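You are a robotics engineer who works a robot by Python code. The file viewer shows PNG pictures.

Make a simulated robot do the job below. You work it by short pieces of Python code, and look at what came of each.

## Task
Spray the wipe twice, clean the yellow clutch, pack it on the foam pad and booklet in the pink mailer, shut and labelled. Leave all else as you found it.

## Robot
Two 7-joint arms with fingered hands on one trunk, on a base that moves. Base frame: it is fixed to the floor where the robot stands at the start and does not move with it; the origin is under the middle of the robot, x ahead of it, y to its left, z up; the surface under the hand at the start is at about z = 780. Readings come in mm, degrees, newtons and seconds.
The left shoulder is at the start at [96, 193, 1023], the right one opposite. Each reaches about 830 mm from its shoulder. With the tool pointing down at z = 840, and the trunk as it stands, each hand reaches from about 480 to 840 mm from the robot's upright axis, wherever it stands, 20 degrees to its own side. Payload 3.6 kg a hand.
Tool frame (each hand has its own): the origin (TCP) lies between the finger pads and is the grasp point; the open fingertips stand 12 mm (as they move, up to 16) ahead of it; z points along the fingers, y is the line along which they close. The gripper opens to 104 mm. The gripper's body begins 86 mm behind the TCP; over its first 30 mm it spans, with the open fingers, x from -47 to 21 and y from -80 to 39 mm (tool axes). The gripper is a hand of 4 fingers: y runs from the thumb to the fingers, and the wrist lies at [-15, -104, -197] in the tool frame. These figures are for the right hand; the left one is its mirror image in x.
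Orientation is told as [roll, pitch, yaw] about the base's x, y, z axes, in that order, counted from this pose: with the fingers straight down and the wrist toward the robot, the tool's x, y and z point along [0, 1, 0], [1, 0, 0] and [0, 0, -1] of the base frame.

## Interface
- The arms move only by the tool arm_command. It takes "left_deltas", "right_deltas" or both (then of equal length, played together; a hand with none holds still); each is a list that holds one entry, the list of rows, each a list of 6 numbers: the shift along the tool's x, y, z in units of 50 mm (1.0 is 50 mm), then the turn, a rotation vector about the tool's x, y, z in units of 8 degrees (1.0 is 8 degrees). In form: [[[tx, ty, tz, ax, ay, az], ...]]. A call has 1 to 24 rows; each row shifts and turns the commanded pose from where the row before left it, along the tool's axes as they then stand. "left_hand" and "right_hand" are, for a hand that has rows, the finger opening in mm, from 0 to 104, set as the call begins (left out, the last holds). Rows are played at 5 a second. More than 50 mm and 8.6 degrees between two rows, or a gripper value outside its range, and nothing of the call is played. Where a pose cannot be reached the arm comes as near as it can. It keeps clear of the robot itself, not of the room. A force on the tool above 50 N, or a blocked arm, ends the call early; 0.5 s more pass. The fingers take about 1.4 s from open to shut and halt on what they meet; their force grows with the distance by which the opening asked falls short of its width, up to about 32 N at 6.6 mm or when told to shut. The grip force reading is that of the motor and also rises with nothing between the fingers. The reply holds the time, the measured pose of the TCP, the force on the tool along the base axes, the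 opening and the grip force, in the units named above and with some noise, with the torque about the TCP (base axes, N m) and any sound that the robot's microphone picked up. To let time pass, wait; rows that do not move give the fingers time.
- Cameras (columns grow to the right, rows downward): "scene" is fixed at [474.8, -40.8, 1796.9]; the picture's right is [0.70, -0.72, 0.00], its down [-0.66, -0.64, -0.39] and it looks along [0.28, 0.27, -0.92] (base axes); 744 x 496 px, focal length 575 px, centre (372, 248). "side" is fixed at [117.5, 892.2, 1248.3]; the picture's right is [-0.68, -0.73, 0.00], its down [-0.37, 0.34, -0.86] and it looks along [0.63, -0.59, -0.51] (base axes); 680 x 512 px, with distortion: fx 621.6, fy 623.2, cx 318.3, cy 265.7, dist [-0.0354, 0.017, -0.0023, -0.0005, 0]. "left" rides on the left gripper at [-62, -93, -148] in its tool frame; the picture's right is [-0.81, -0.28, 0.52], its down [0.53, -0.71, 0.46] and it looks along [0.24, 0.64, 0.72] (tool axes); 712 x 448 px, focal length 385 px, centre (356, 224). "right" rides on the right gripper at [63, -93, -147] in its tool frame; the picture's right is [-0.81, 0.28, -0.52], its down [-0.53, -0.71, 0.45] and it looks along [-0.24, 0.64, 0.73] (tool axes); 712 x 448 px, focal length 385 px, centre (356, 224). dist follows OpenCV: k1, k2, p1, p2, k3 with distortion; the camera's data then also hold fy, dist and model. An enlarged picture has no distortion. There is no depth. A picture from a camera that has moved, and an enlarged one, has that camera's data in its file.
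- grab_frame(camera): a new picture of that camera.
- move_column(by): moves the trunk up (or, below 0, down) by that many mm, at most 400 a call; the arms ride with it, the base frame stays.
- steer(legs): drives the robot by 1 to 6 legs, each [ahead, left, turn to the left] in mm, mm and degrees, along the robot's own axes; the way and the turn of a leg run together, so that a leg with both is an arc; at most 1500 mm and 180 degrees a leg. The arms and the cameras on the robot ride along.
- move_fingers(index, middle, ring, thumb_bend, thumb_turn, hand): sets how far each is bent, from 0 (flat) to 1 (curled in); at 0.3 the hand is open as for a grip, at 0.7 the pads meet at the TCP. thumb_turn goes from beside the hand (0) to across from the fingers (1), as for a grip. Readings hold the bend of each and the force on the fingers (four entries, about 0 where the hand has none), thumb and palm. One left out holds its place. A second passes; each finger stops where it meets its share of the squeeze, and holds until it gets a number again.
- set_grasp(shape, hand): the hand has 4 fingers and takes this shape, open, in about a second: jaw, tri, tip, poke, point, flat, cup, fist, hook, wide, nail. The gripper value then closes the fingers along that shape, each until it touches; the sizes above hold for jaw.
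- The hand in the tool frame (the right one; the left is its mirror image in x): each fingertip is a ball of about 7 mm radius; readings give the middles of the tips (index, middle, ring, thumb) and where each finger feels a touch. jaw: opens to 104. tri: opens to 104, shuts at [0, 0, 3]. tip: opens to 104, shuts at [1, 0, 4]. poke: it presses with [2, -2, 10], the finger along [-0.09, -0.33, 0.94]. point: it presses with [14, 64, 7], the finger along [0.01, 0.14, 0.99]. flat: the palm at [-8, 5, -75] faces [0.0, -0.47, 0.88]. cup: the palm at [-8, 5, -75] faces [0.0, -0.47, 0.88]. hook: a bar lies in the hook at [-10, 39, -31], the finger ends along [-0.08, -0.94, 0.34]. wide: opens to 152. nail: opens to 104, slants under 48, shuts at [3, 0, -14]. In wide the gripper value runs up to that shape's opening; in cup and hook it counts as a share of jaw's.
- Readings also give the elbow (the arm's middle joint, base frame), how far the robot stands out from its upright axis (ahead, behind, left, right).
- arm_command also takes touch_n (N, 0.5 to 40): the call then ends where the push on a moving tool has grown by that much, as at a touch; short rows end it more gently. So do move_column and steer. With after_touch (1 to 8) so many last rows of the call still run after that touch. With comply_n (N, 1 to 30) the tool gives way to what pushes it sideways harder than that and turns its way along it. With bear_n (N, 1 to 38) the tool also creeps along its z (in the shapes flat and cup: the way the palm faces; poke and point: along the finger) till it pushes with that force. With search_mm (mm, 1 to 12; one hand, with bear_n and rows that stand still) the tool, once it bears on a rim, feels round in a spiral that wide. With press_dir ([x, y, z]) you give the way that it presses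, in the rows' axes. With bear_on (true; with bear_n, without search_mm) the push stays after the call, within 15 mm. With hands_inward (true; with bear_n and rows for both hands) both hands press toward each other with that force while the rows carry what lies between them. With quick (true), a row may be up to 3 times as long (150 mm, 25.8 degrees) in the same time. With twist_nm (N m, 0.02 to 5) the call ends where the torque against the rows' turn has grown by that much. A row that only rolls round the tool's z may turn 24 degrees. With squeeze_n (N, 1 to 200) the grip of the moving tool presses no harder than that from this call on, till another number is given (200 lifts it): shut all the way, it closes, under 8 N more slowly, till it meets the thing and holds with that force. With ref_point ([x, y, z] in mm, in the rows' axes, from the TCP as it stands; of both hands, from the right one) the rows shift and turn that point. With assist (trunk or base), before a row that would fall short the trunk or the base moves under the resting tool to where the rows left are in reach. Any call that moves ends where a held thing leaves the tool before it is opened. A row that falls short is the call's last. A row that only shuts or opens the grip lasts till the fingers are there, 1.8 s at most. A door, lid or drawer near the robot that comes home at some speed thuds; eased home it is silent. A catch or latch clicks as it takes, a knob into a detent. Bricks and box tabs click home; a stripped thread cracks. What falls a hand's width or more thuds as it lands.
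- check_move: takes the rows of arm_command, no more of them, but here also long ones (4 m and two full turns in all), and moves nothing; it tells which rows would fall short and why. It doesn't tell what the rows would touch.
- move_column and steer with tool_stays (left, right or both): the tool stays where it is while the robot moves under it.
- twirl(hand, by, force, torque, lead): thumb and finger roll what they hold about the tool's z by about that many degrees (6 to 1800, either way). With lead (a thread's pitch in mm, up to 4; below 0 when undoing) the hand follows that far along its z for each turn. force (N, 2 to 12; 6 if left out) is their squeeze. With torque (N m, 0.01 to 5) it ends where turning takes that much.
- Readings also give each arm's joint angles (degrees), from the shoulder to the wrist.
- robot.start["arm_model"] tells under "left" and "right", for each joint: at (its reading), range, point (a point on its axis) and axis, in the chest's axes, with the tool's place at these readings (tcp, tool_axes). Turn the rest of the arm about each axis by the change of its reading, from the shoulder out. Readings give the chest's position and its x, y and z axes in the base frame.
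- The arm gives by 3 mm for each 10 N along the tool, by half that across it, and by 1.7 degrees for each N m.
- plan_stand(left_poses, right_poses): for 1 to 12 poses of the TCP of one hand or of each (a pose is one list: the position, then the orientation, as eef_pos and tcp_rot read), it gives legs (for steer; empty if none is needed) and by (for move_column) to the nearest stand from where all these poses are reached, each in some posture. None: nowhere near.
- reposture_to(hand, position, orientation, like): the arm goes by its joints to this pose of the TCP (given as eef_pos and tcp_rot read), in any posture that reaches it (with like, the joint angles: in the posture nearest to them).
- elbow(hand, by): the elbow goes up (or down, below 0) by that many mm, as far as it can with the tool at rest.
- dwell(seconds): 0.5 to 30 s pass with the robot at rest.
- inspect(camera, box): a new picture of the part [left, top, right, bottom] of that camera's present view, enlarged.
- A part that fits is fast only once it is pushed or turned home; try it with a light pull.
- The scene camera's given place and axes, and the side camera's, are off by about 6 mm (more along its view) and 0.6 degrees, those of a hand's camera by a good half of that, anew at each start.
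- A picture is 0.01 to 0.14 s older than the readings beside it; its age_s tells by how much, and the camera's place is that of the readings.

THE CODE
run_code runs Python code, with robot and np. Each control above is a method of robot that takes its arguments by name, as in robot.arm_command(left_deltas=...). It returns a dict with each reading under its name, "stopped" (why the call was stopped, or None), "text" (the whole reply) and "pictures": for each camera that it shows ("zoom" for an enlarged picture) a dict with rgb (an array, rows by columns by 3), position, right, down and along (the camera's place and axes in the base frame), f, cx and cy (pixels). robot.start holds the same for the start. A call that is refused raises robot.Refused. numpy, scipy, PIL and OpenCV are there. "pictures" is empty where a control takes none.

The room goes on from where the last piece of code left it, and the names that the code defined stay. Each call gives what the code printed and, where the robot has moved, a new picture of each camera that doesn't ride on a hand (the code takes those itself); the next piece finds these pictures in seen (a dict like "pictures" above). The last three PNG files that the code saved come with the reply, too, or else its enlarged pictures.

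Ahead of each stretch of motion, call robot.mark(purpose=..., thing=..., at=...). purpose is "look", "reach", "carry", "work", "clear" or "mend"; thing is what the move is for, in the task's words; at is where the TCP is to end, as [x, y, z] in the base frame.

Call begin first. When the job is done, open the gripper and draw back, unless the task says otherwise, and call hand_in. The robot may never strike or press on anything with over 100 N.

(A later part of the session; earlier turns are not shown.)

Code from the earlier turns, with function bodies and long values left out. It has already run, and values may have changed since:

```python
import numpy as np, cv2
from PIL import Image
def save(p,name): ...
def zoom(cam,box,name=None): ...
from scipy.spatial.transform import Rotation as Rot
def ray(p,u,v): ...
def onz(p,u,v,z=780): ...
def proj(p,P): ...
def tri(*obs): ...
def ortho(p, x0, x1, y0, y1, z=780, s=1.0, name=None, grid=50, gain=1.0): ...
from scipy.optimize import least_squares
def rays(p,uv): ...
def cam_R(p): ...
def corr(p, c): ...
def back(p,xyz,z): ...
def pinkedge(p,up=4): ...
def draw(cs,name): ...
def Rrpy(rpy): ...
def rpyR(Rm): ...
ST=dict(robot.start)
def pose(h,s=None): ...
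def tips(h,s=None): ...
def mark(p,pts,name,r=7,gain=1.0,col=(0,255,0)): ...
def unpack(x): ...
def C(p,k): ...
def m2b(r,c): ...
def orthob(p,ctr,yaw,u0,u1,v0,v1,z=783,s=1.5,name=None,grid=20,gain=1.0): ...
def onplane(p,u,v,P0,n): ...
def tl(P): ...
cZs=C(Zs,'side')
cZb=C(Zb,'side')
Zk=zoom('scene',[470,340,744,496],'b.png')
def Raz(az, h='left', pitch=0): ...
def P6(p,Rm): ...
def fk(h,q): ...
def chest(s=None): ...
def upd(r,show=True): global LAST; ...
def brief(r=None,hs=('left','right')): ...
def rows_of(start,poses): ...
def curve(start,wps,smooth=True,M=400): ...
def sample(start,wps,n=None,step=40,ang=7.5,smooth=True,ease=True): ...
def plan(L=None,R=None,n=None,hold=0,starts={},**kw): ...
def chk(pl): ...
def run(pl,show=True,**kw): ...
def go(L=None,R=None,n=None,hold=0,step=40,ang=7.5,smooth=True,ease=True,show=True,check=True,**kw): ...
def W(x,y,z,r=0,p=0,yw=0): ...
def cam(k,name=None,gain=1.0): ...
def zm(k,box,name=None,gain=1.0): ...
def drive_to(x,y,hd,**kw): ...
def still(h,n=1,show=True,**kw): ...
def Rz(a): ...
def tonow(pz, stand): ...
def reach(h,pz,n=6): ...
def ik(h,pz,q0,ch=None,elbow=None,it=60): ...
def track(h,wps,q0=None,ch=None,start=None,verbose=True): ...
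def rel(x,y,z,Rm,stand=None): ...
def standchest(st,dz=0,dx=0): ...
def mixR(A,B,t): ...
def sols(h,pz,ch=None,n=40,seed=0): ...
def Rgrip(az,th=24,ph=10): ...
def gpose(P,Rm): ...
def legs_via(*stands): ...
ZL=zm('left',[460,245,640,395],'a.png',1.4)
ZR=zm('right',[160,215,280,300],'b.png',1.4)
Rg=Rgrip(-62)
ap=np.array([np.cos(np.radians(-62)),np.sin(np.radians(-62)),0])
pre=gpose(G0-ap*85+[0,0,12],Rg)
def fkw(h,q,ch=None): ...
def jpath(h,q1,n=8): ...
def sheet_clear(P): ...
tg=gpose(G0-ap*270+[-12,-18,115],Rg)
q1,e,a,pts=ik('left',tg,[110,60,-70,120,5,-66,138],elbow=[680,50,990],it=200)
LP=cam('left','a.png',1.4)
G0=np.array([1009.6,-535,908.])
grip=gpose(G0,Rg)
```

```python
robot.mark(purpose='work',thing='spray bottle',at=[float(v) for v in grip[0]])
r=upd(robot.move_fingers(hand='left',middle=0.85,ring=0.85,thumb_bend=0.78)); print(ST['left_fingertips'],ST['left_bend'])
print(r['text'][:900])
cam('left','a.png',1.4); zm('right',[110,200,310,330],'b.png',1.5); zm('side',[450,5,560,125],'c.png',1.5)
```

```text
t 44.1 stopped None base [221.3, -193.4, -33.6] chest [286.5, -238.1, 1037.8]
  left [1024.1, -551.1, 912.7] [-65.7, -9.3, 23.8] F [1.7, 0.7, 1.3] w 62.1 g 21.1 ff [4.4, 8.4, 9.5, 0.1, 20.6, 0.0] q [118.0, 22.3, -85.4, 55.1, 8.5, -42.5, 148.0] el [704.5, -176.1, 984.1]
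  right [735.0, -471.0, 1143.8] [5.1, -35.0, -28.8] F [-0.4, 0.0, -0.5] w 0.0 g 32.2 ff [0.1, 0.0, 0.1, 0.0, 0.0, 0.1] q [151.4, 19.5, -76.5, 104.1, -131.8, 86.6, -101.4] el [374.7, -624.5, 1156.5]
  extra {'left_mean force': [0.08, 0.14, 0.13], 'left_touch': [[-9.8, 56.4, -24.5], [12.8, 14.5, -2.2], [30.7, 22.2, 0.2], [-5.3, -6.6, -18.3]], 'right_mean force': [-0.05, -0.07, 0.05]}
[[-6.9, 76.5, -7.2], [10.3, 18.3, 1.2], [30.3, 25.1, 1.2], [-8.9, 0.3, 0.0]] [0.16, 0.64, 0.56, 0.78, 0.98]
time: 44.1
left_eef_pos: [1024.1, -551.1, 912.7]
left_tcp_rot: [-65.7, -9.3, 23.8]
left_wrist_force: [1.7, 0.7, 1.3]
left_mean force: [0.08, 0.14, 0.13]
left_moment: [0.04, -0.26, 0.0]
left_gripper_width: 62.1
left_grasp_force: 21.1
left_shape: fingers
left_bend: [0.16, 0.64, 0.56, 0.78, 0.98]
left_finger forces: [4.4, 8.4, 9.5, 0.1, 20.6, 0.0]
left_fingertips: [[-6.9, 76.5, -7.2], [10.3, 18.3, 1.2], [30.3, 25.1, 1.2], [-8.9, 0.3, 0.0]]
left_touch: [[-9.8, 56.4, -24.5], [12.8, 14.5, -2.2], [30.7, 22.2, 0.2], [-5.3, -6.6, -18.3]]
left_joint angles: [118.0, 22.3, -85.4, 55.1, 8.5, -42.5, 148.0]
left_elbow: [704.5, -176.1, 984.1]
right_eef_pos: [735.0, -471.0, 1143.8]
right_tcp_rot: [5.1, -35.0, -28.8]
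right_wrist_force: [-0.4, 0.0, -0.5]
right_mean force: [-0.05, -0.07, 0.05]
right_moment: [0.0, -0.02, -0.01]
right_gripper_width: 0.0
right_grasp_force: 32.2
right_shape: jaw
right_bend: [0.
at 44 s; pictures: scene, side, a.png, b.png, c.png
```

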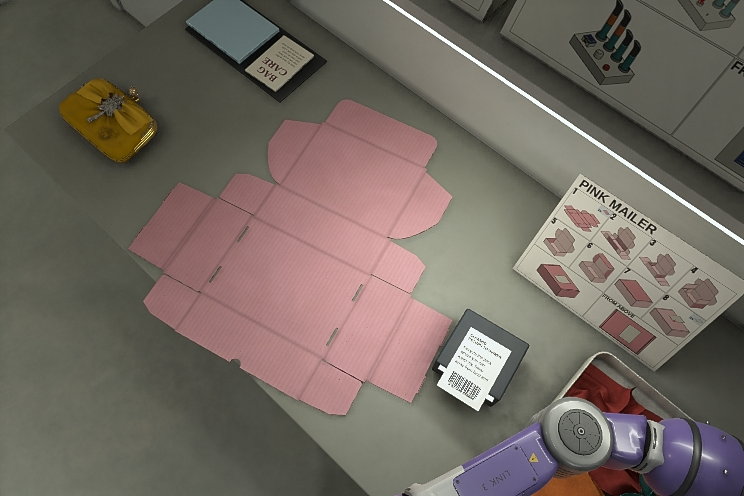

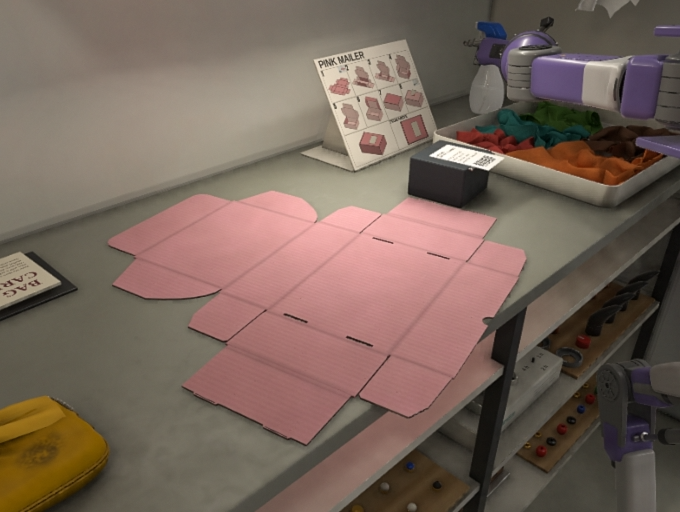

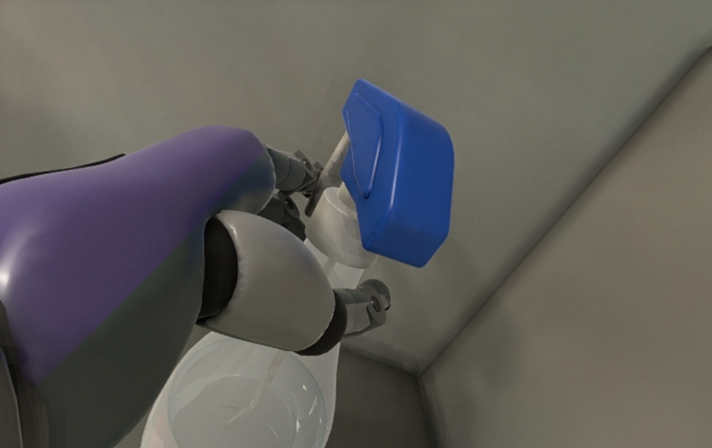

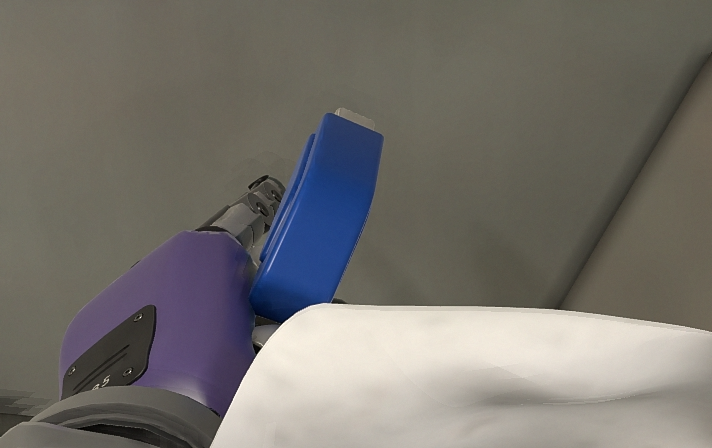

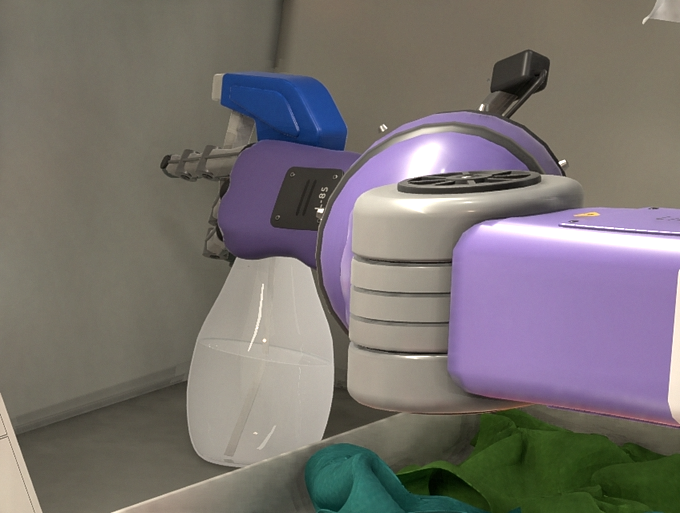

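```python
print(r['text'][900:])
A1=zm('left',[230,60,480,340],'a.png',1.7); A2=zm('right',[160,215,260,300],'b.png',1.7); A3=zm('side',[460,12,525,77],'c.png',1.7)
```

```text
7, 0.71, 0.71, 0.69, 1.0]
right_finger forces: [0.1, 0.0, 0.1, 0.0, 0.0, 0.1]
right_fingertips: [[6.1, 2.0, 4.8], [-11.4, 2.6, 3.6], [-26.9, -0.3, 1.9], [0.6, -10.3, 3.1]]
right_joint angles: [151.4, 19.5, -76.5, 104.1, -131.8, 86.6, -101.4]
right_elbow: [374.7, -624.5, 1156.5]
trunk travel left (down, up): [-252.0, 284.0]
robot x, y, heading: [221.3, -193.4, -33.6]
stands out: [914.0, 291.0, 352.0, 331.0]
chest position: [286.5, -238.1, 1037.8]
chest axes: [[0.668, -0.4457, -0.5959], [0.555, 0.8318, 0.0], [0.4957, -0.3307, 0.803]]
at 44 s; pictures: a.png, b.png, c.png
```

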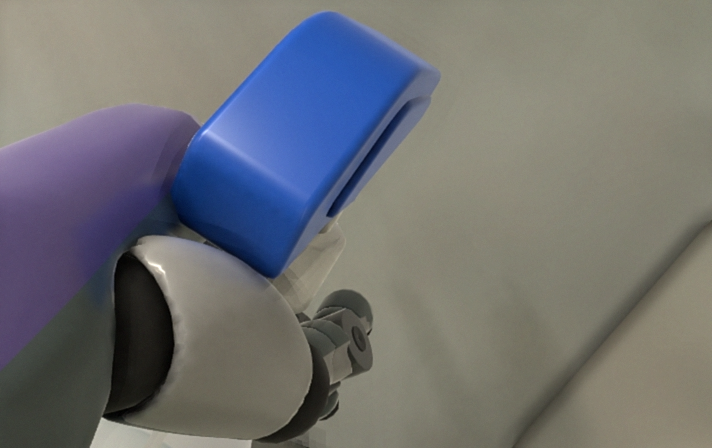

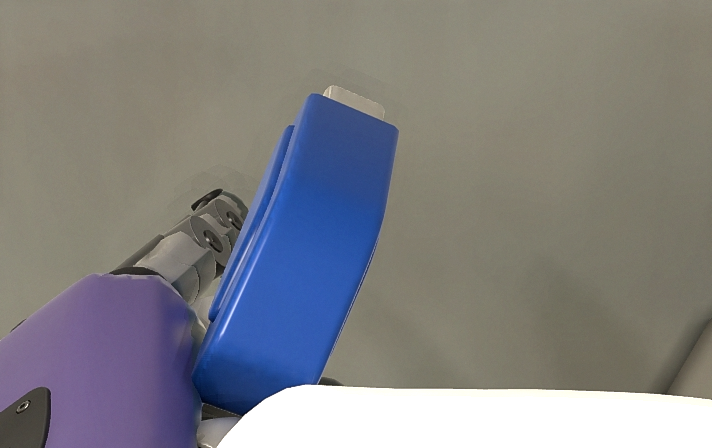

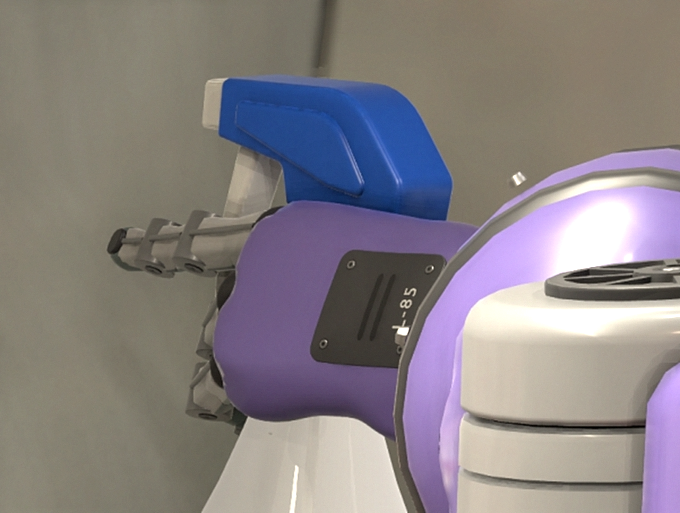

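```python
r=upd(robot.dwell(seconds=0.5)); print(ST['left_fingertips'],ST['left_bend'])
A0=cam('left','a.png',1.5); A2=zm('right',[110,200,310,330],'b.png',1.5); A3=zm('side',[450,5,560,125],'c.png',1.5)
```

```text
t 44.9 stopped None base [221.3, -193.4, -33.6] chest [286.7, -238.1, 1037.8]
  left [1024.8, -552.4, 911.4] [-65.8, -9.2, 23.8] F [0.9, -0.4, 0.0] w 40.9 g 3.1 ff [0.0, 0.0, 3.7, 0.0, 2.8, 0.9] q [117.9, 22.3, -85.3, 55.1, 8.4, -42.4, 148.2] el [702.3, -176.4, 982.5]
  right [735.2, -471.0, 1143.8] [5.1, -35.0, -28.8] F [-0.3, 0.1, 0.1] w 0.0 g 31.9 ff [0.0, 0.0, 0.0, 0.0, 0.0, 0.1] q [151.4, 19.5, -76.5, 104.1, -131.8, 86.6, -101.4] el [374.7, -624.5, 1156.5]
  extra {'left_mean force': [0.13, -0.13, 0.08], 'left_touch': [None, None, [32.4, 18.8, -22.2], [-0.8, -0.8, -39.0]], 'right_mean force': [-0.06, -0.3, -0.23]}
[[-8.3, 75.9, -5.5], [10.2, 2.7, -7.0], [27.6, 4.0, -6.0], [-7.7, 20.2, -10.2]] [0.17, 0.74, 0.72, 0.8, 1.0]
at 45 s; pictures: scene, side, a.png, b.png, c.png
```

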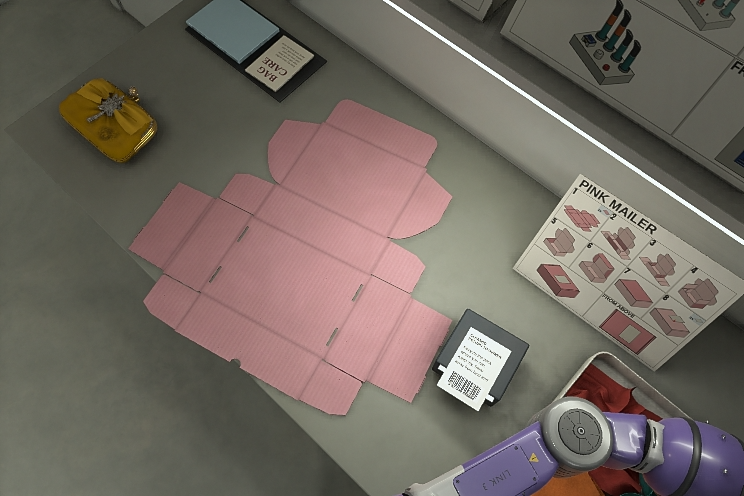

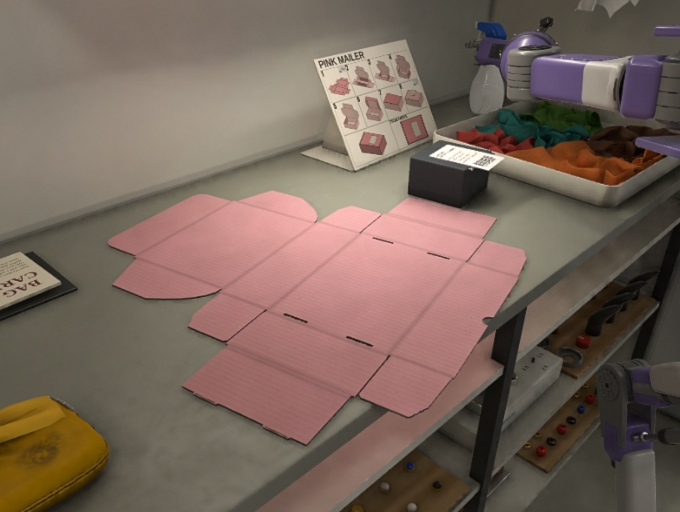

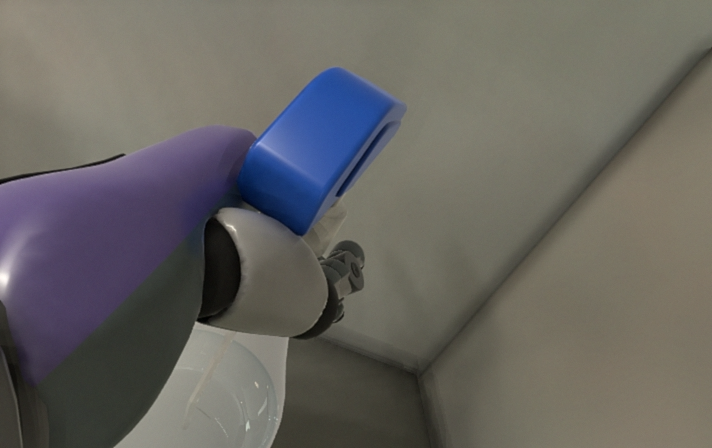

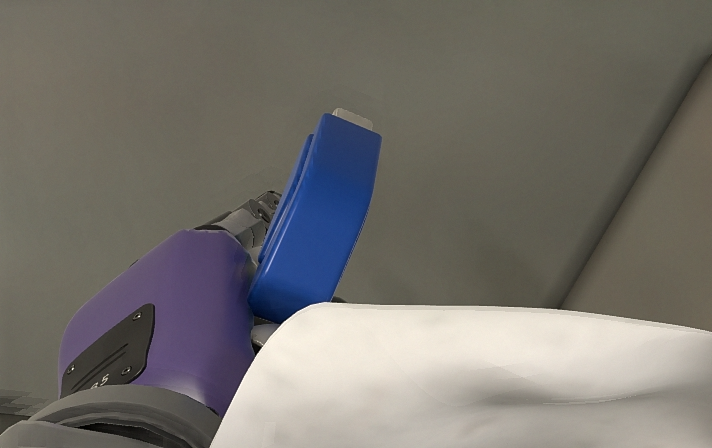

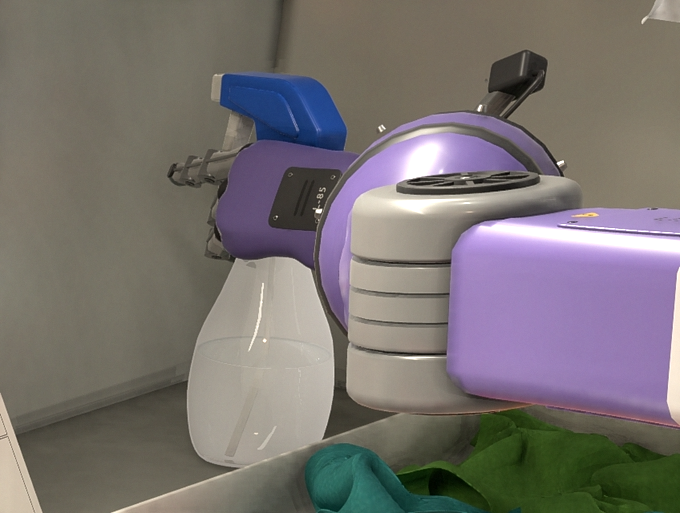

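```python
B2=zm('right',[160,215,260,300],'b.png',1.3); B3=zm('side',[460,12,525,77],'c.png',1.5); B1=zm('left',[210,50,430,270],'a.png',1.4)
def intool(h,P): p,Rm=pose(h); return (np.asarray(P)-p)@Rm
P1=tri((A2,323,114),(A3,226,76)); print('front top left',P1,intool('left',P1[0]))
P2=tri((A2,381,135),(A0,408,107)); print('front top right',P2,intool('left',P2[0]))
P3=tri((A2,248,305),(A0,243,195)); print('rear low left',P3,intool('left',P3[0]))
P4=tri((A2,335,108),(A3,215,75)); print('nozzle top left',P4,intool('left',P4[0]))
print('old front top left',tri((ZL,326,66),(ZR,274,114),(cZs,222,76)))
```

```text
front top left (array([1059. , -508.8,  995.3]), [2.4, 2.4]) [-57.8  61.7 -54.5]
front top right (array([1067.1, -534.1,  992. ]), [0.0, 0.0]) [-66.   58.4 -29.3]
rear low left (array([ 990.3, -490.3,  958.3]), [1.2, 1.2]) [-14.2   1.1 -83.9]
nozzle top left (array([1071.3, -516. ,  993.4]), [2.0, 2.0]) [-59.5  69.6 -42.7]
old front top left (array([1048.9, -511.7,  996.9]), [1.8, 2.7, 1.2])
at 45 s; pictures: b.png, c.png, a.png
```

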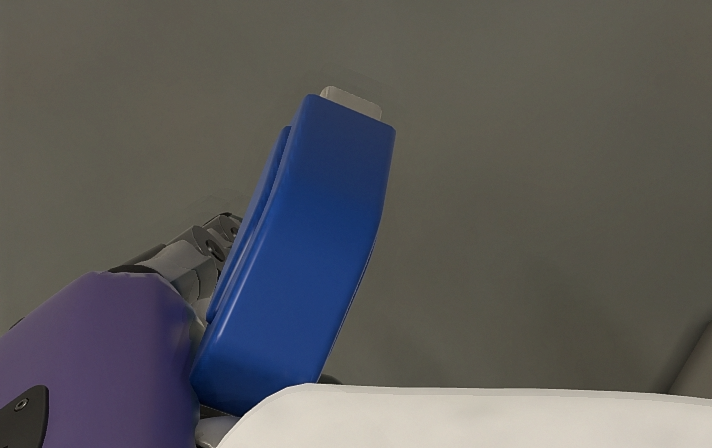

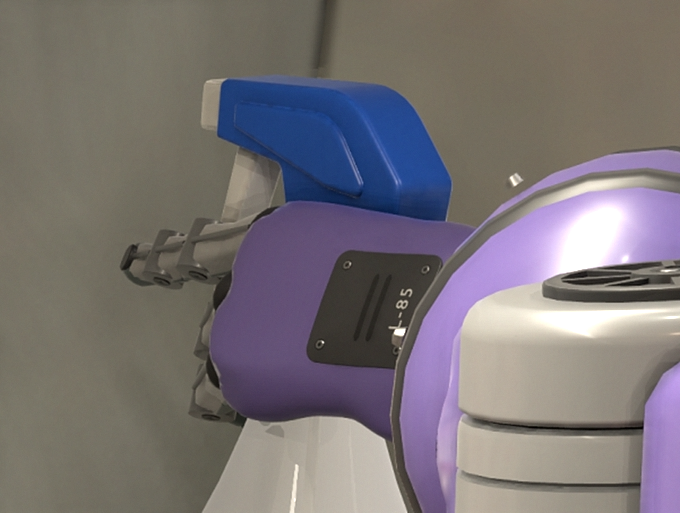

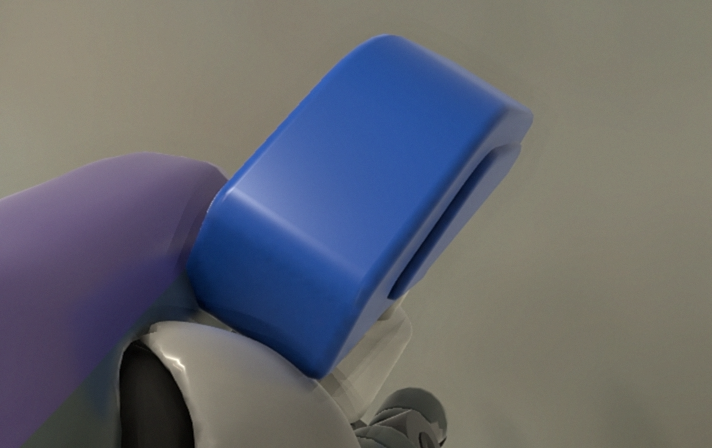

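```python
def about(pz,c,Rw,shift=(0,0,0)):
    c=np.array(c,float); return (Rw@(pz[0]-c)+c+np.array(shift,float),Rw@pz[1])
p0=pose('left'); NK=np.array([1020,-509,908.])
w1=about(p0,NK,Rz(3),(-2,1,7)); w2=about(p0,NK,Rz(26),(-18,8,7)); w3=about(p0,NK,Rz(28),(-20,9,0))
chk(plan(L=[w1,w2,w3])); track('left',[w1,w2,w3])
robot.mark(purpose='mend',thing='spray bottle',at=[float(v) for v in w3[0]])
r=upd(robot.move_fingers(hand='left',middle=0.85,ring=0.8)); print(ST['left_fingertips'],ST['left_bend'])
A0=cam('left','a.png',1.5); A2=zm('right',[110,200,310,330],'b.png',1.5); A3=zm('side',[450,5,560,125],'c.png',1.5)
```

```text
5 rows: every row is in reach
left fingertips at the last pose, as now bent (base frame): [[1067.0, -477.0, 934.0], [1018.0, -526.0, 906.0], [1015.0, -520.0, 891.0], [1030.0, -518.0, 926.0]]
left q [118.4   5.1 -84.6  37.5   4.  -69.1 156.5] err 0.0 0.0 elbow [ 664.7 -260.   983.8] wrist [ 808.  -510.5  961. ]
t 46.2 stopped None base [221.2, -193.4, -33.6] chest [286.4, -238.1, 1037.8]
  left [1023.5, -551.8, 912.3] [-65.7, -8.9, 23.9] F [-0.2, 0.4, 0.4] w 40.7 g 1.6 ff [0.0, 0.7, 0.1, 0.1, 1.2, 1.4] q [117.9, 22.3, -85.2, 55.2, 8.7, -42.5, 148.2] el [702.3, -176.4, 982.5]
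  right [734.9, -470.9, 1143.9] [5.1, -35.0, -28.8] F [0.2, 0.2, -0.1] w 0.0 g 32.2 ff [0.0, 0.1, 0.0, 0.0, 0.0, 0.0] q [151.4, 19.5, -76.5, 104.1, -131.8, 86.6, -101.4] el [374.7, -624.5, 1156.5]
  extra {'left_mean force': [0.48, -0.01, 0.22], 'left_touch': [None, [4.6, 35.2, -26.4], None, [-7.8, -7.2, -53.6]], 'right_mean force': [0.21, 0.25, 0.04]}
[[-8.3, 75.9, -5.5], [8.7, -11.6, -26.1], [25.5, -5.8, -14.3], [-7.7, 20.2, -10.2]] [0.17, 0.84, 0.77, 0.95, 0.95]
at 46 s; pictures: scene, side, a.png, b.png, c.png
```

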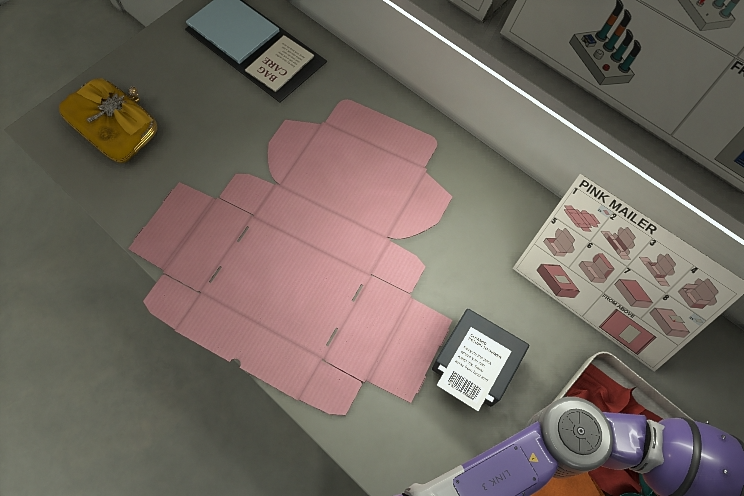

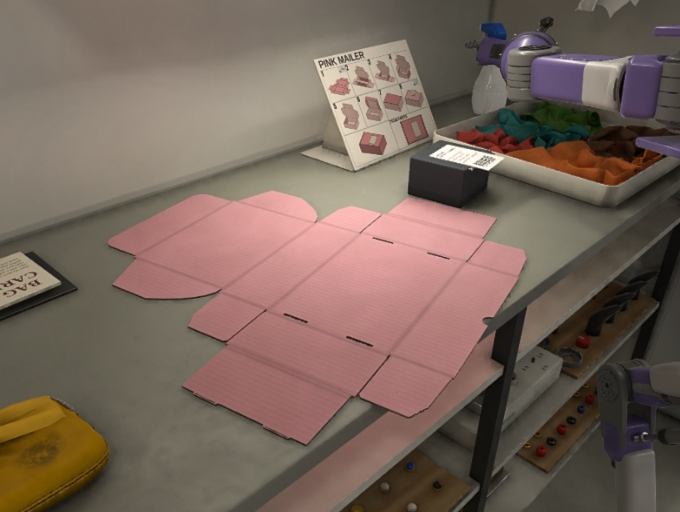

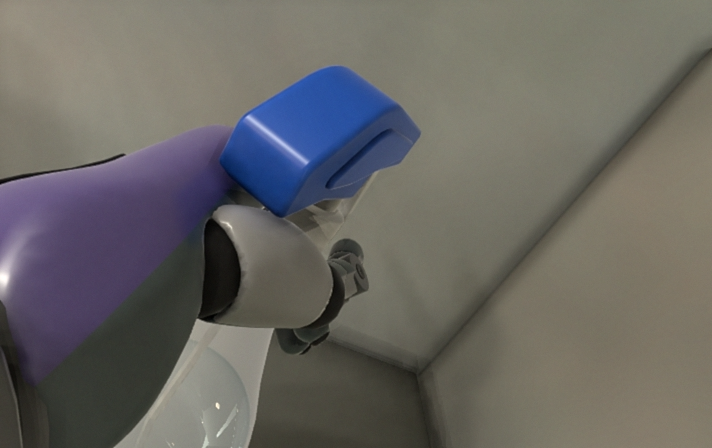

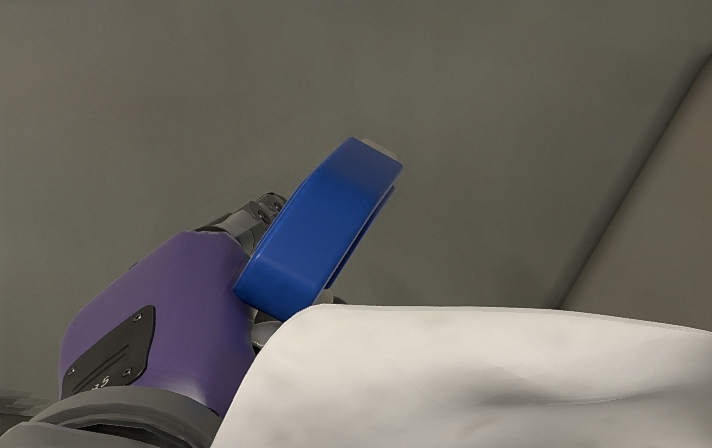

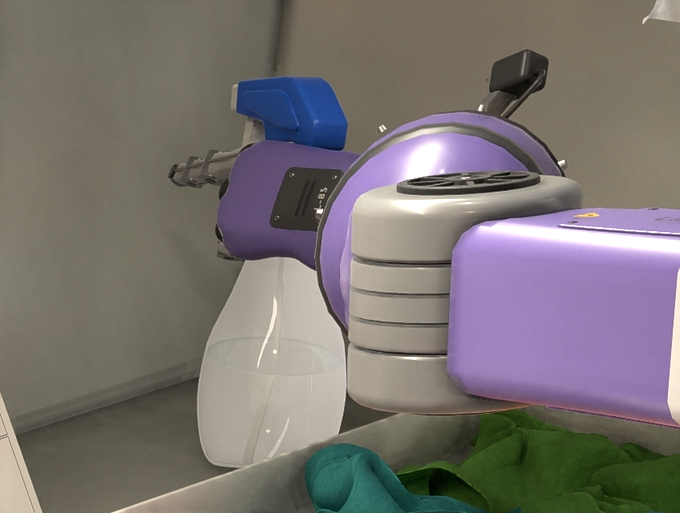

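```python
r=upd(robot.move_fingers(hand='left',middle=0.9,ring=0.86),False); print(ST['left_fingertips'],ST['left_bend'],ST['left_finger forces'])
p0=pose('left'); NK=p0[0]+p0[1]@np.array([11,10,-50.]); print(NK)
sh=np.array([982,-485,NK[2]])-NK
w1=about(p0,NK,Rz(2),sh*0.05+[0,0,9]); w2=about(p0,NK,Rz(28),sh*0.95+[0,0,9]); w3=about(p0,NK,Rz(30),sh)
go(L=[w1,w2,w3],n=9,hold=1)
A0=cam('left','a.png',1.5); A2=zm('right',[90,170,330,340],'b.png',1.5); A3=zm('side',[450,5,560,125],'c.png',1.5)
```

```text
[[-7.5, 76.3, -5.7], [10.9, -15.2, -39.0], [23.9, -14.6, -33.6], [-7.8, 21.9, -9.4]] [0.17, 0.9, 0.86, 1.0, 0.95] [0.1, 7.9, 6.9, 0.0, 0.5, 1.0]
[1013.8 -502.7  925.2]
t 50.7 stopped None base [221.2, -193.4, -33.6] chest [286.4, -238.2, 1037.6]
  left [1013.3, -520.9, 914.2] [-66.3, -9.2, 53.9] F [-0.1, -0.7, 0.5] w 39.8 g 5.9 ff [0.0, 3.8, 5.7, 0.0, 0.3, 2.7] q [118.2, 9.3, -85.2, 46.8, 4.0, -76.0, 158.0] el [677.5, -238.2, 981.0]
  right [734.8, -471.0, 1143.9] [5.1, -35.0, -28.8] F [0.5, -0.3, 0.0] w 0.0 g 32.4 ff [0.1, 0.0, 0.0, 0.0, 0.0, 0.0] q [151.4, 19.5, -76.5, 104.1, -131.8, 86.6, -101.4] el [376.0, -623.2, 1158.2]
  extra {'left_touch': [None, [7.6, 27.5, -32.7], [28.1, -7.6, -34.0], None], "left joints allow a turn about the tool's z of": [150.0, -50.0]}
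at 51 s; pictures: scene, side, a.png, b.png, c.png
```

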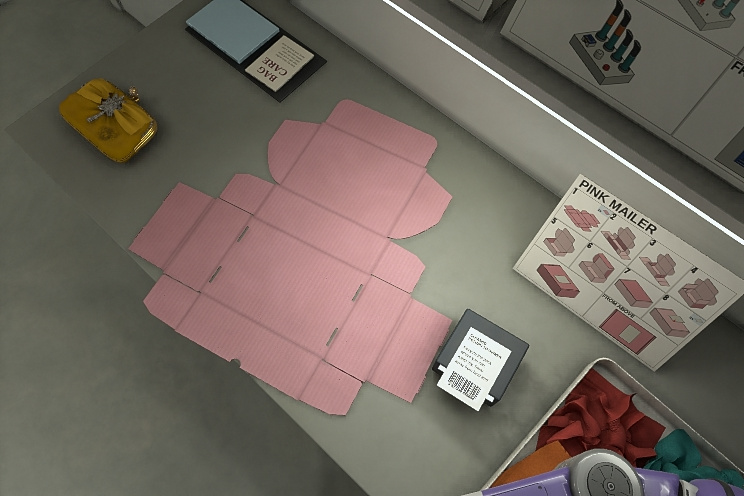

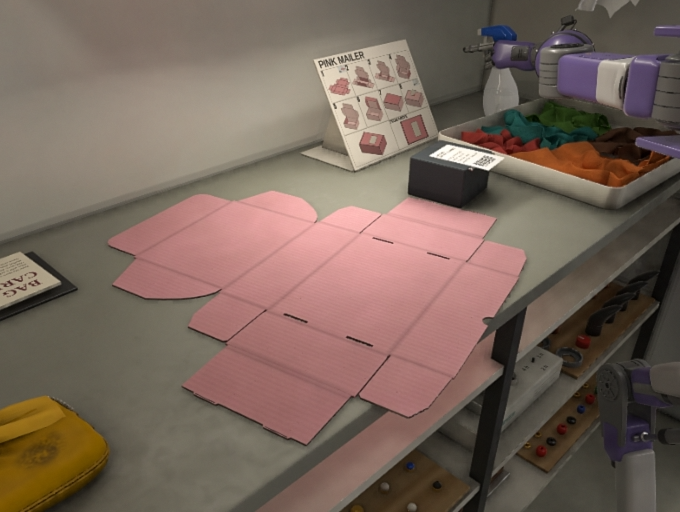

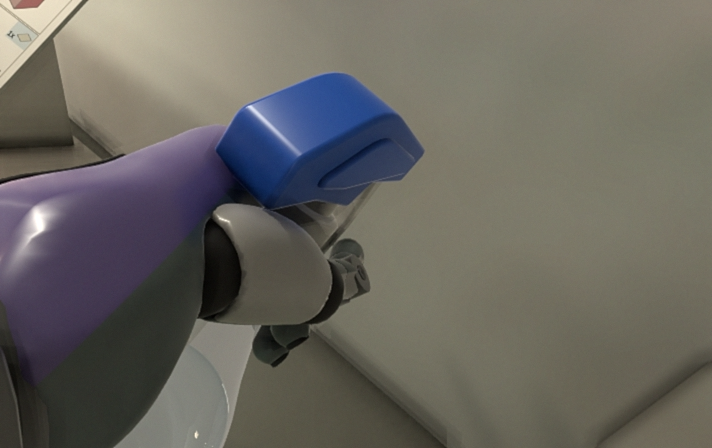

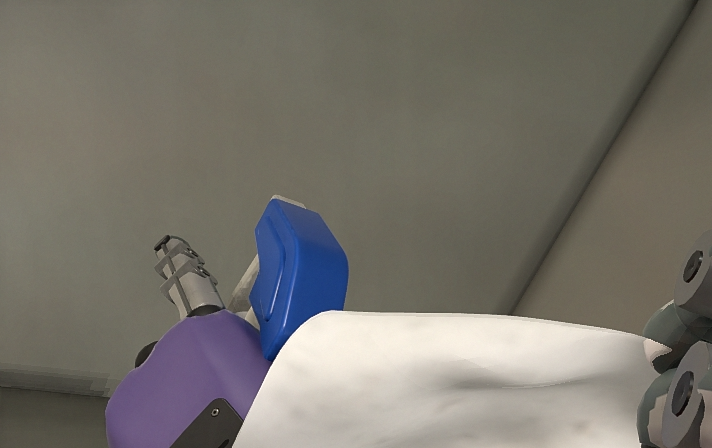

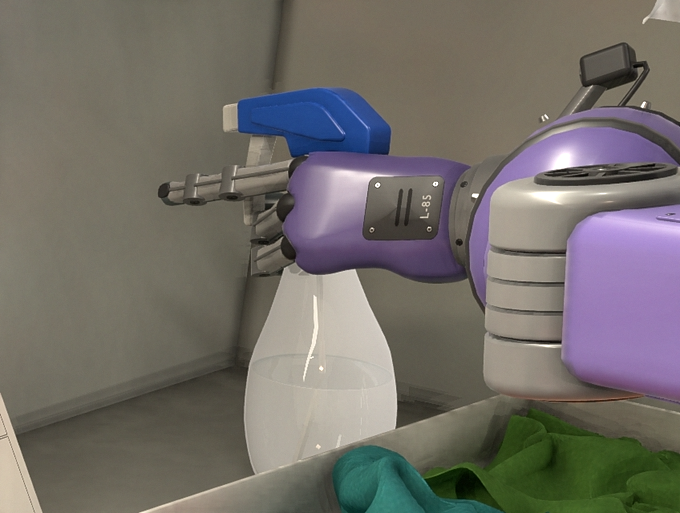

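```python
K1=zm('scene',[470,340,744,496]); K2=zm('side',[420,80,620,200],'a.png',1.3)
Image.fromarray(np.vstack([np.asarray(Zk['rgb']),np.asarray(K1['rgb'])]).astype(np.uint8)).save('b.png')
RB2=cam('right','c.png',1.5)
r=upd(robot.dwell(seconds=0.5))
```

```text
t 51.2 stopped None base [221.3, -193.4, -33.6] chest [286.6, -238.1, 1037.5]
  left [1015.4, -520.7, 913.5] [-65.9, -9.2, 54.0] F [1.2, 0.1, 1.0] w 39.8 g 6.9 ff [0.0, 5.6, 6.1, 0.0, 0.4, 1.6] q [118.3, 9.3, -85.0, 46.6, 4.4, -76.0, 157.6] el [677.6, -239.1, 984.2]
  right [735.0, -471.0, 1143.7] [5.1, -35.0, -28.8] F [0.1, 0.1, 0.3] w 0.0 g 32.1 ff [0.0, 0.0, 0.0, 0.0, 0.0, 0.1] q [151.4, 19.5, -76.5, 104.1, -131.8, 86.6, -101.4] el [376.0, -623.2, 1158.2]
  extra {'left_mean force': [0.35, -0.52, 0.37], 'left_touch': [None, [6.1, 28.7, -30.5], [30.1, 6.3, -33.2], [-13.2, -10.4, -69.9]], 'right_mean force': [0.14, 0.11, -0.08]}
at 51 s; pictures: scene, side, a.png, b.png, c.png
```

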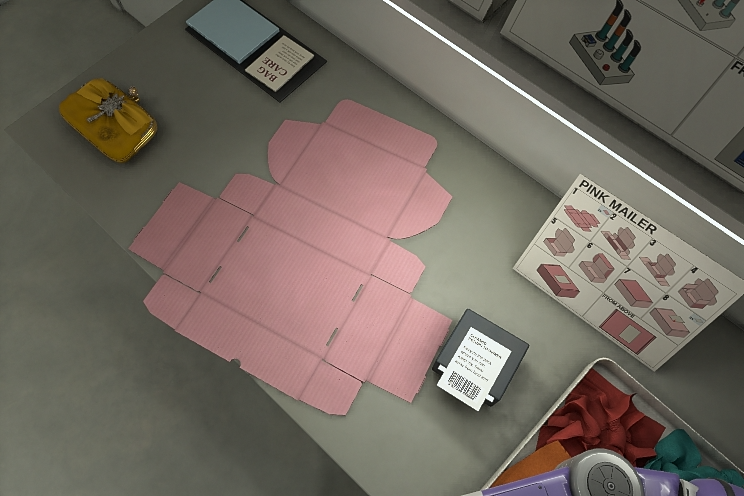

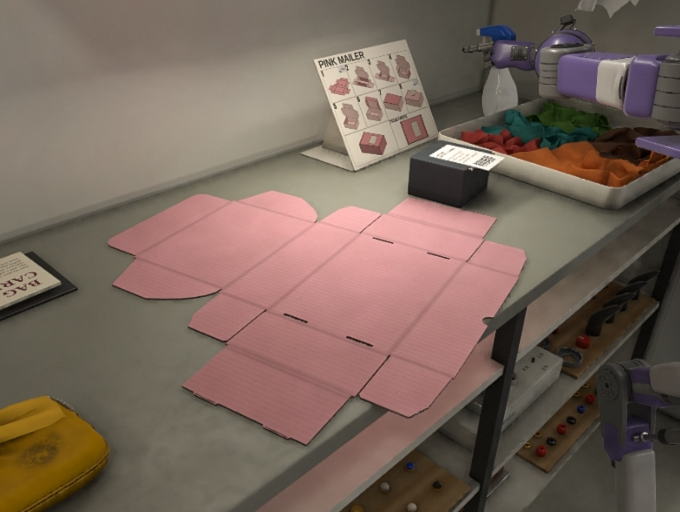

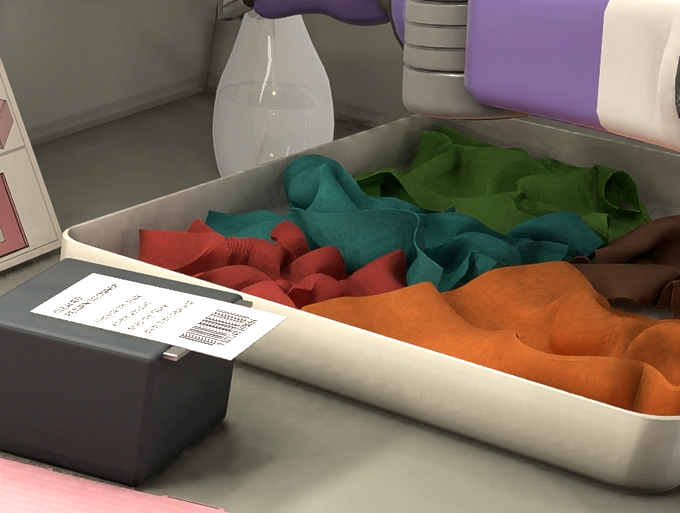

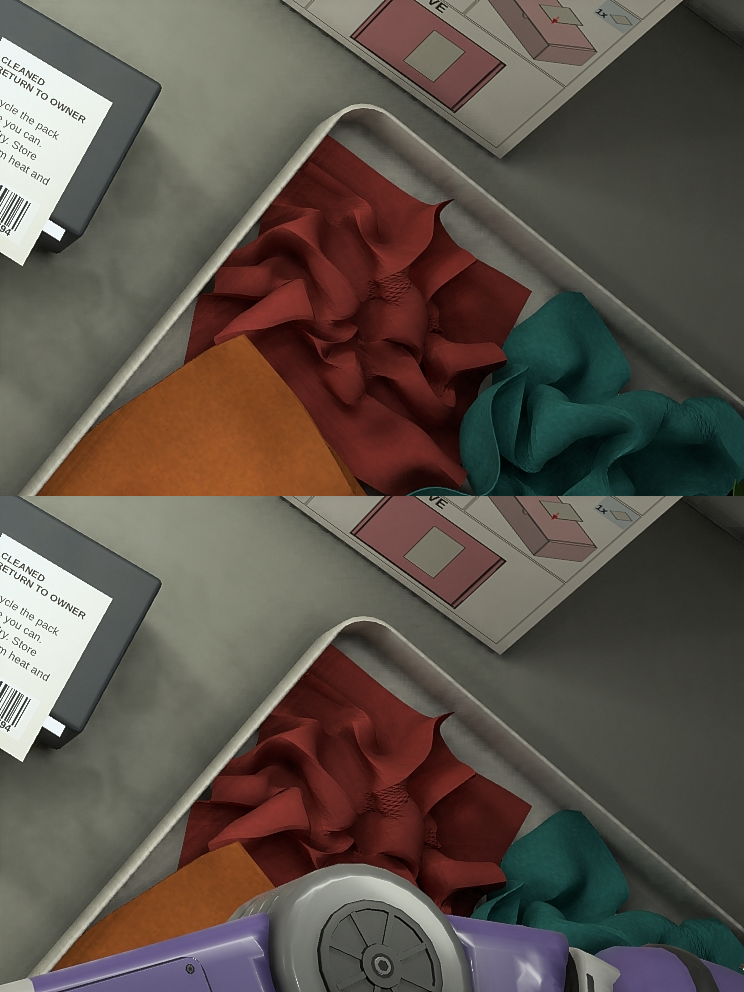

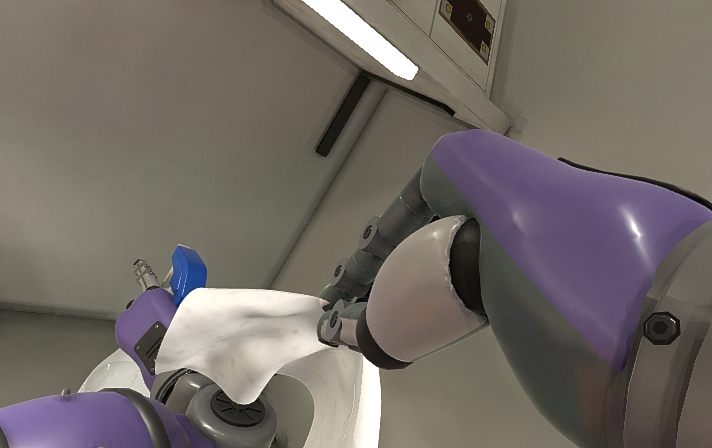

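```python
BM=dict(FTL=(45.5,9.5,217),FTR=(45.5,-9.5,217),FLL=(47,9.5,200),FLR=(47,-9.5,200),RLL=(-37.5,9.5,176.6),RLR=(-37.5,-9.5,176.6),BODY=(0,0,40),NECK=(0,0,156),TRIG=(46,0,147.4))
def fitbottle(obs,x0):
    def res(x):
        Rm=Rot.from_euler('zyx',x[3:],degrees=True).as_matrix()
        return np.concatenate([(proj(p,x[:3]+Rm@np.array(BM[k],float))-uv)*((x[:3]+[0,0,180]-p['position'])@p['along'])/p['f'] for p,k,uv in obs])
    s=least_squares(res,np.array(x0,float)); Rm=Rot.from_euler('zyx',s.x[3:],degrees=True).as_matrix()
    print('base',s.x[:3],'az,tilts',s.x[3:],'axis',(Rm[:,2]*100).round(1),'res',s.fun.round(1)); return s.x[:3],Rm
fitbottle([(ZL,'FTL',(326,66)),(ZL,'FLL',(292,99)),(ZL,'RLL',(432,365)),(ZL,'RLR',(478,370)),(ZL,'NECK',(307,308)),(ZL,'TRIG',(215,216)),(ZR,'FTL',(274,114)),(ZR,'FTR',(347,118)),(ZR,'FLL',(243,170)),(ZR,'TRIG',(195,348)),(cZs,'FTL',(222,76)),(cZs,'FLL',(209,132)),(cZs,'RLL',(467,230)),(cZs,'NECK',(338,281)),(cZs,'TRIG',(200,299)),(cZb,'BODY',(301,355))],[1010,-535,780,20,0,0])
bp,bR=fitbottle([(A0,'RLL',(217,148)),(A0,'RLR',(272,209)),(A0,'FTR',(424,150)),(A0,'FLR',(402,181)),(A2,'FTL',(272,200)),(A2,'FTR',(317,211)),(A2,'FLL',(255,232)),(A2,'RLL',(268,362)),(A3,'FTL',(240,101)),(A3,'FLL',(239,131)),(A3,'BODY',(322,410))],[960,-480,785,0,10,0])
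print('neck in tool',intool('left',bp+bR@[0,0,135]),'axes in tool',pose('left')[1].T@bR)
```

```text
base [1013.9 -543.1  780.1] az,tilts [22.2 -0.6 -1.2] axis [ -1.1   2.1 100. ] res [ 1.3 -1.6  0.3 -0.7  0.1  0.8 -2.3  0.2  3.  -0.2 -0.1 -0.5  0.2  2.4 -1.1  2.  -0.1  2.1 -0.6  1.3 -1.3 -0.9 -0.9 -0.9 -0.9 -0.6  0.9 -0.7 -1.7 -1.8  0.5
  0.4]
base [ 932.5 -473.8  789. ] az,tilts [-1.1 15.2  5.8] axis [26.2 -9.8 96. ] res [-0.1  1.1 -1.6 -1.7 -0.7 -1.  -1.6 -1.1  1.8  1.2  0.2  2.3  1.2  1.6  1.7  1.3 -2.4 -1.3 -2.5 -0.5 -0.1 -1.4]
neck in tool [ 19.1   0.1 -55.3] axes in tool [[ 0.   0.3 -1. ]
 [ 0.5  0.8  0.2]
 [ 0.9 -0.5 -0.1]]
at 51 s; pictures: none, as the robot has not moved
```

```python
p0=pose('left'); ax=np.cross(bR[:,2],[0,0,1]); Rup=Rot.from_rotvec(ax/np.linalg.norm(ax)*np.arcsin(np.linalg.norm(ax))).as_matrix()
tb=np.array([972,-486,780.5])
w1=about(p0,bp,mixR(np.eye(3),Rup,0.5),(tb-bp)*0.55+[0,0,5]); w2=about(p0,bp,Rup,tb-bp+[0,0,4]); w3=about(p0,bp,Rup,tb-bp)
track('left',[w1,w2,w3])
go(L=[w1,w2,w3],n=6,hold=2)
A0=cam('left','a.png',1.5); A2=zm('right',[90,170,330,340],'b.png',1.5); A3=zm('side',[450,5,560,125],'c.png',1.5)
```

```text
left q [113.7   8.2 -85.7  43.8 -14.3 -74.7 172. ] err 0.6 0.9 elbow [ 669.8 -243.4  958. ] wrist [ 796.2 -500.2  915.1]
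t 52.8 stopped None base [221.3, -193.4, -33.6] chest [285.0, -238.5, 1036.6]
  left [1018.1, -519.4, 926.2] [-81.7, -13.1, 57.2] F [0.0, -0.7, -0.8] w 39.8 g 5.8 ff [0.0, 5.8, 5.1, 0.0, 0.2, 0.4] q [113.9, 8.3, -85.2, 44.2, -14.2, -75.2, 172.3] el [671.4, -246.0, 956.5]
  right [735.0, -471.0, 1144.0] [5.1, -35.0, -28.8] F [-0.8, -0.2, -0.5] w 0.0 g 31.7 ff [0.0, 0.1, 0.0, 0.1, 0.0, 0.1] q [151.7, 19.5, -76.3, 103.9, -131.6, 86.7, -101.6] el [378.0, -621.7, 1161.4]
  extra {'left_mean force': [-0.35, -0.02, -0.72], 'left_touch': [None, [8.5, 29.0, -30.6], [29.7, 6.2, -32.8], None], 'right_mean force': [0.1, -0.03, -0.48], "left joints allow a turn about the tool's z of": [200.0, -230.0]}
at 53 s; pictures: scene, side, a.png, b.png, c.png
```

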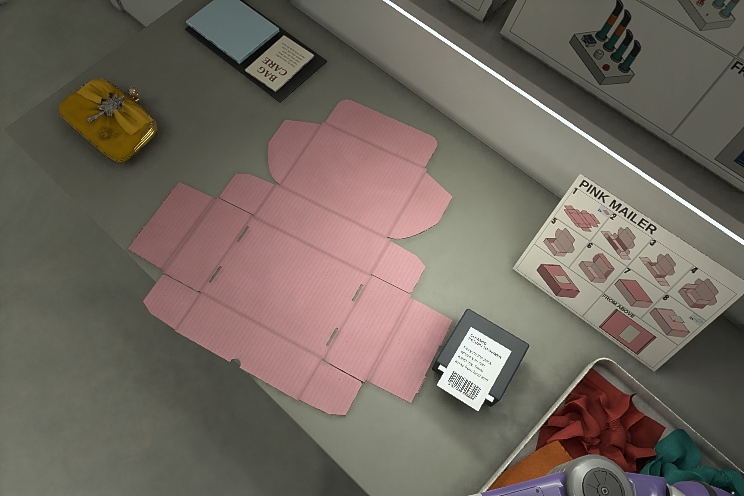

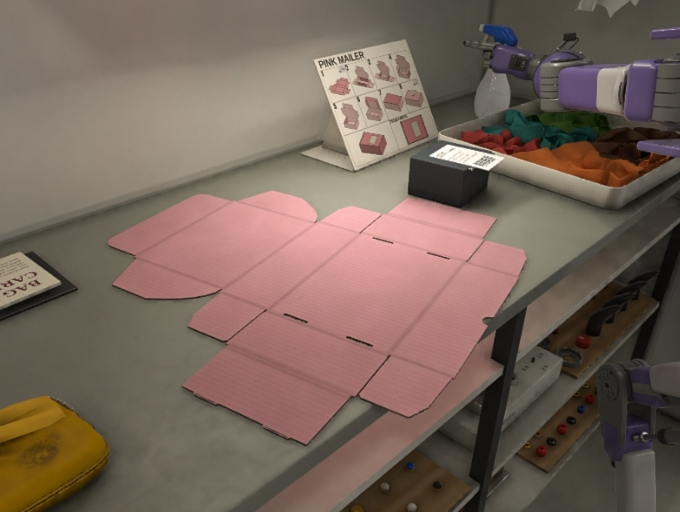

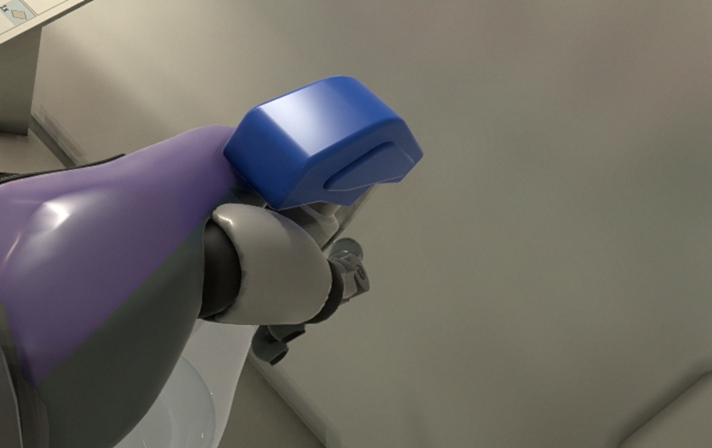

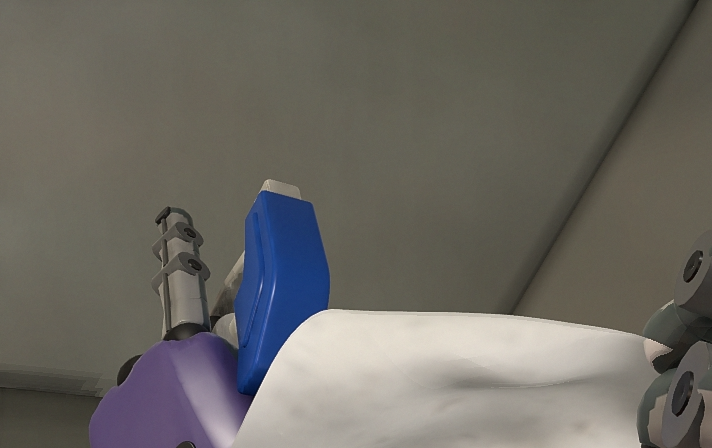

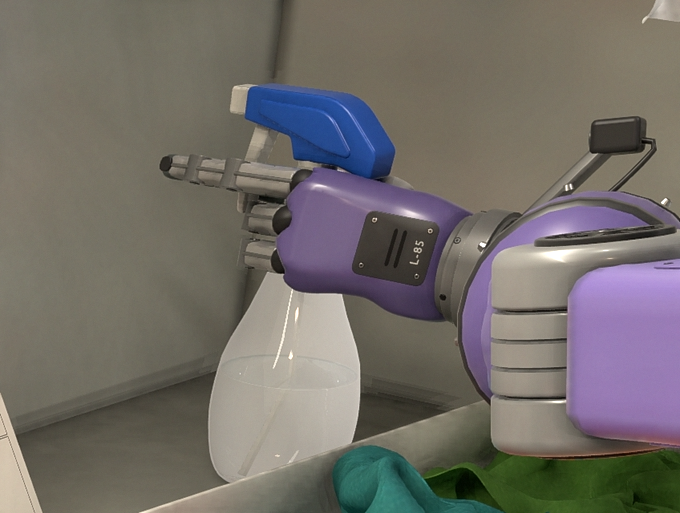

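```python
bp,bR=fitbottle([(A0,'RLL',(224,152)),(A0,'RLR',(278,210)),(A0,'FTR',(423,153)),(A0,'FLR',(401,183)),(A2,'FTL',(262,192)),(A2,'FTR',(312,202)),(A2,'FLL',(246,222)),(A2,'RLL',(243,392)),(A3,'FTL',(251,86)),(A3,'FLL',(245,115)),(A3,'RLL',(370,178)),(A3,'BODY',(285,410))],[970,-480,781,0,0,0])
for k in('NECK','TRIG'): print(k,intool('left',bp+bR@np.array(BM[k],float)))
print(pose('left')[1].T@bR, ST['left_fingertips'])
zm('side',[470,25,520,75],'a.png',1.8); zm('left',[240,150,420,380],'b.png',2.0)
```

```text
base [ 969.6 -480.7  780.2] az,tilts [1.5 1.4 1.6] axis [ 2.5 -2.7 99.9] res [ 1.1  0.2 -0.6 -2.1  0.3 -1.8 -1.2 -1.9  2.   1.5 -0.5  2.1  1.4  1.7  2.1  2.9 -1.7 -0.5 -1.8  0.8 -1.7 -0.7 -0.7 -0.6]
NECK [ -0.4   6.9 -56.8]
TRIG [  9.3  30.  -17.4]
[[ 0.   0.2 -1. ]
 [ 0.5  0.8  0.2]
 [ 0.8 -0.5 -0.1]] [[-8.1, 75.5, -5.2], [9.6, -14.4, -40.0], [24.8, -14.3, -34.0], [-7.8, 21.9, -9.4]]
at 53 s; pictures: a.png, b.png
```

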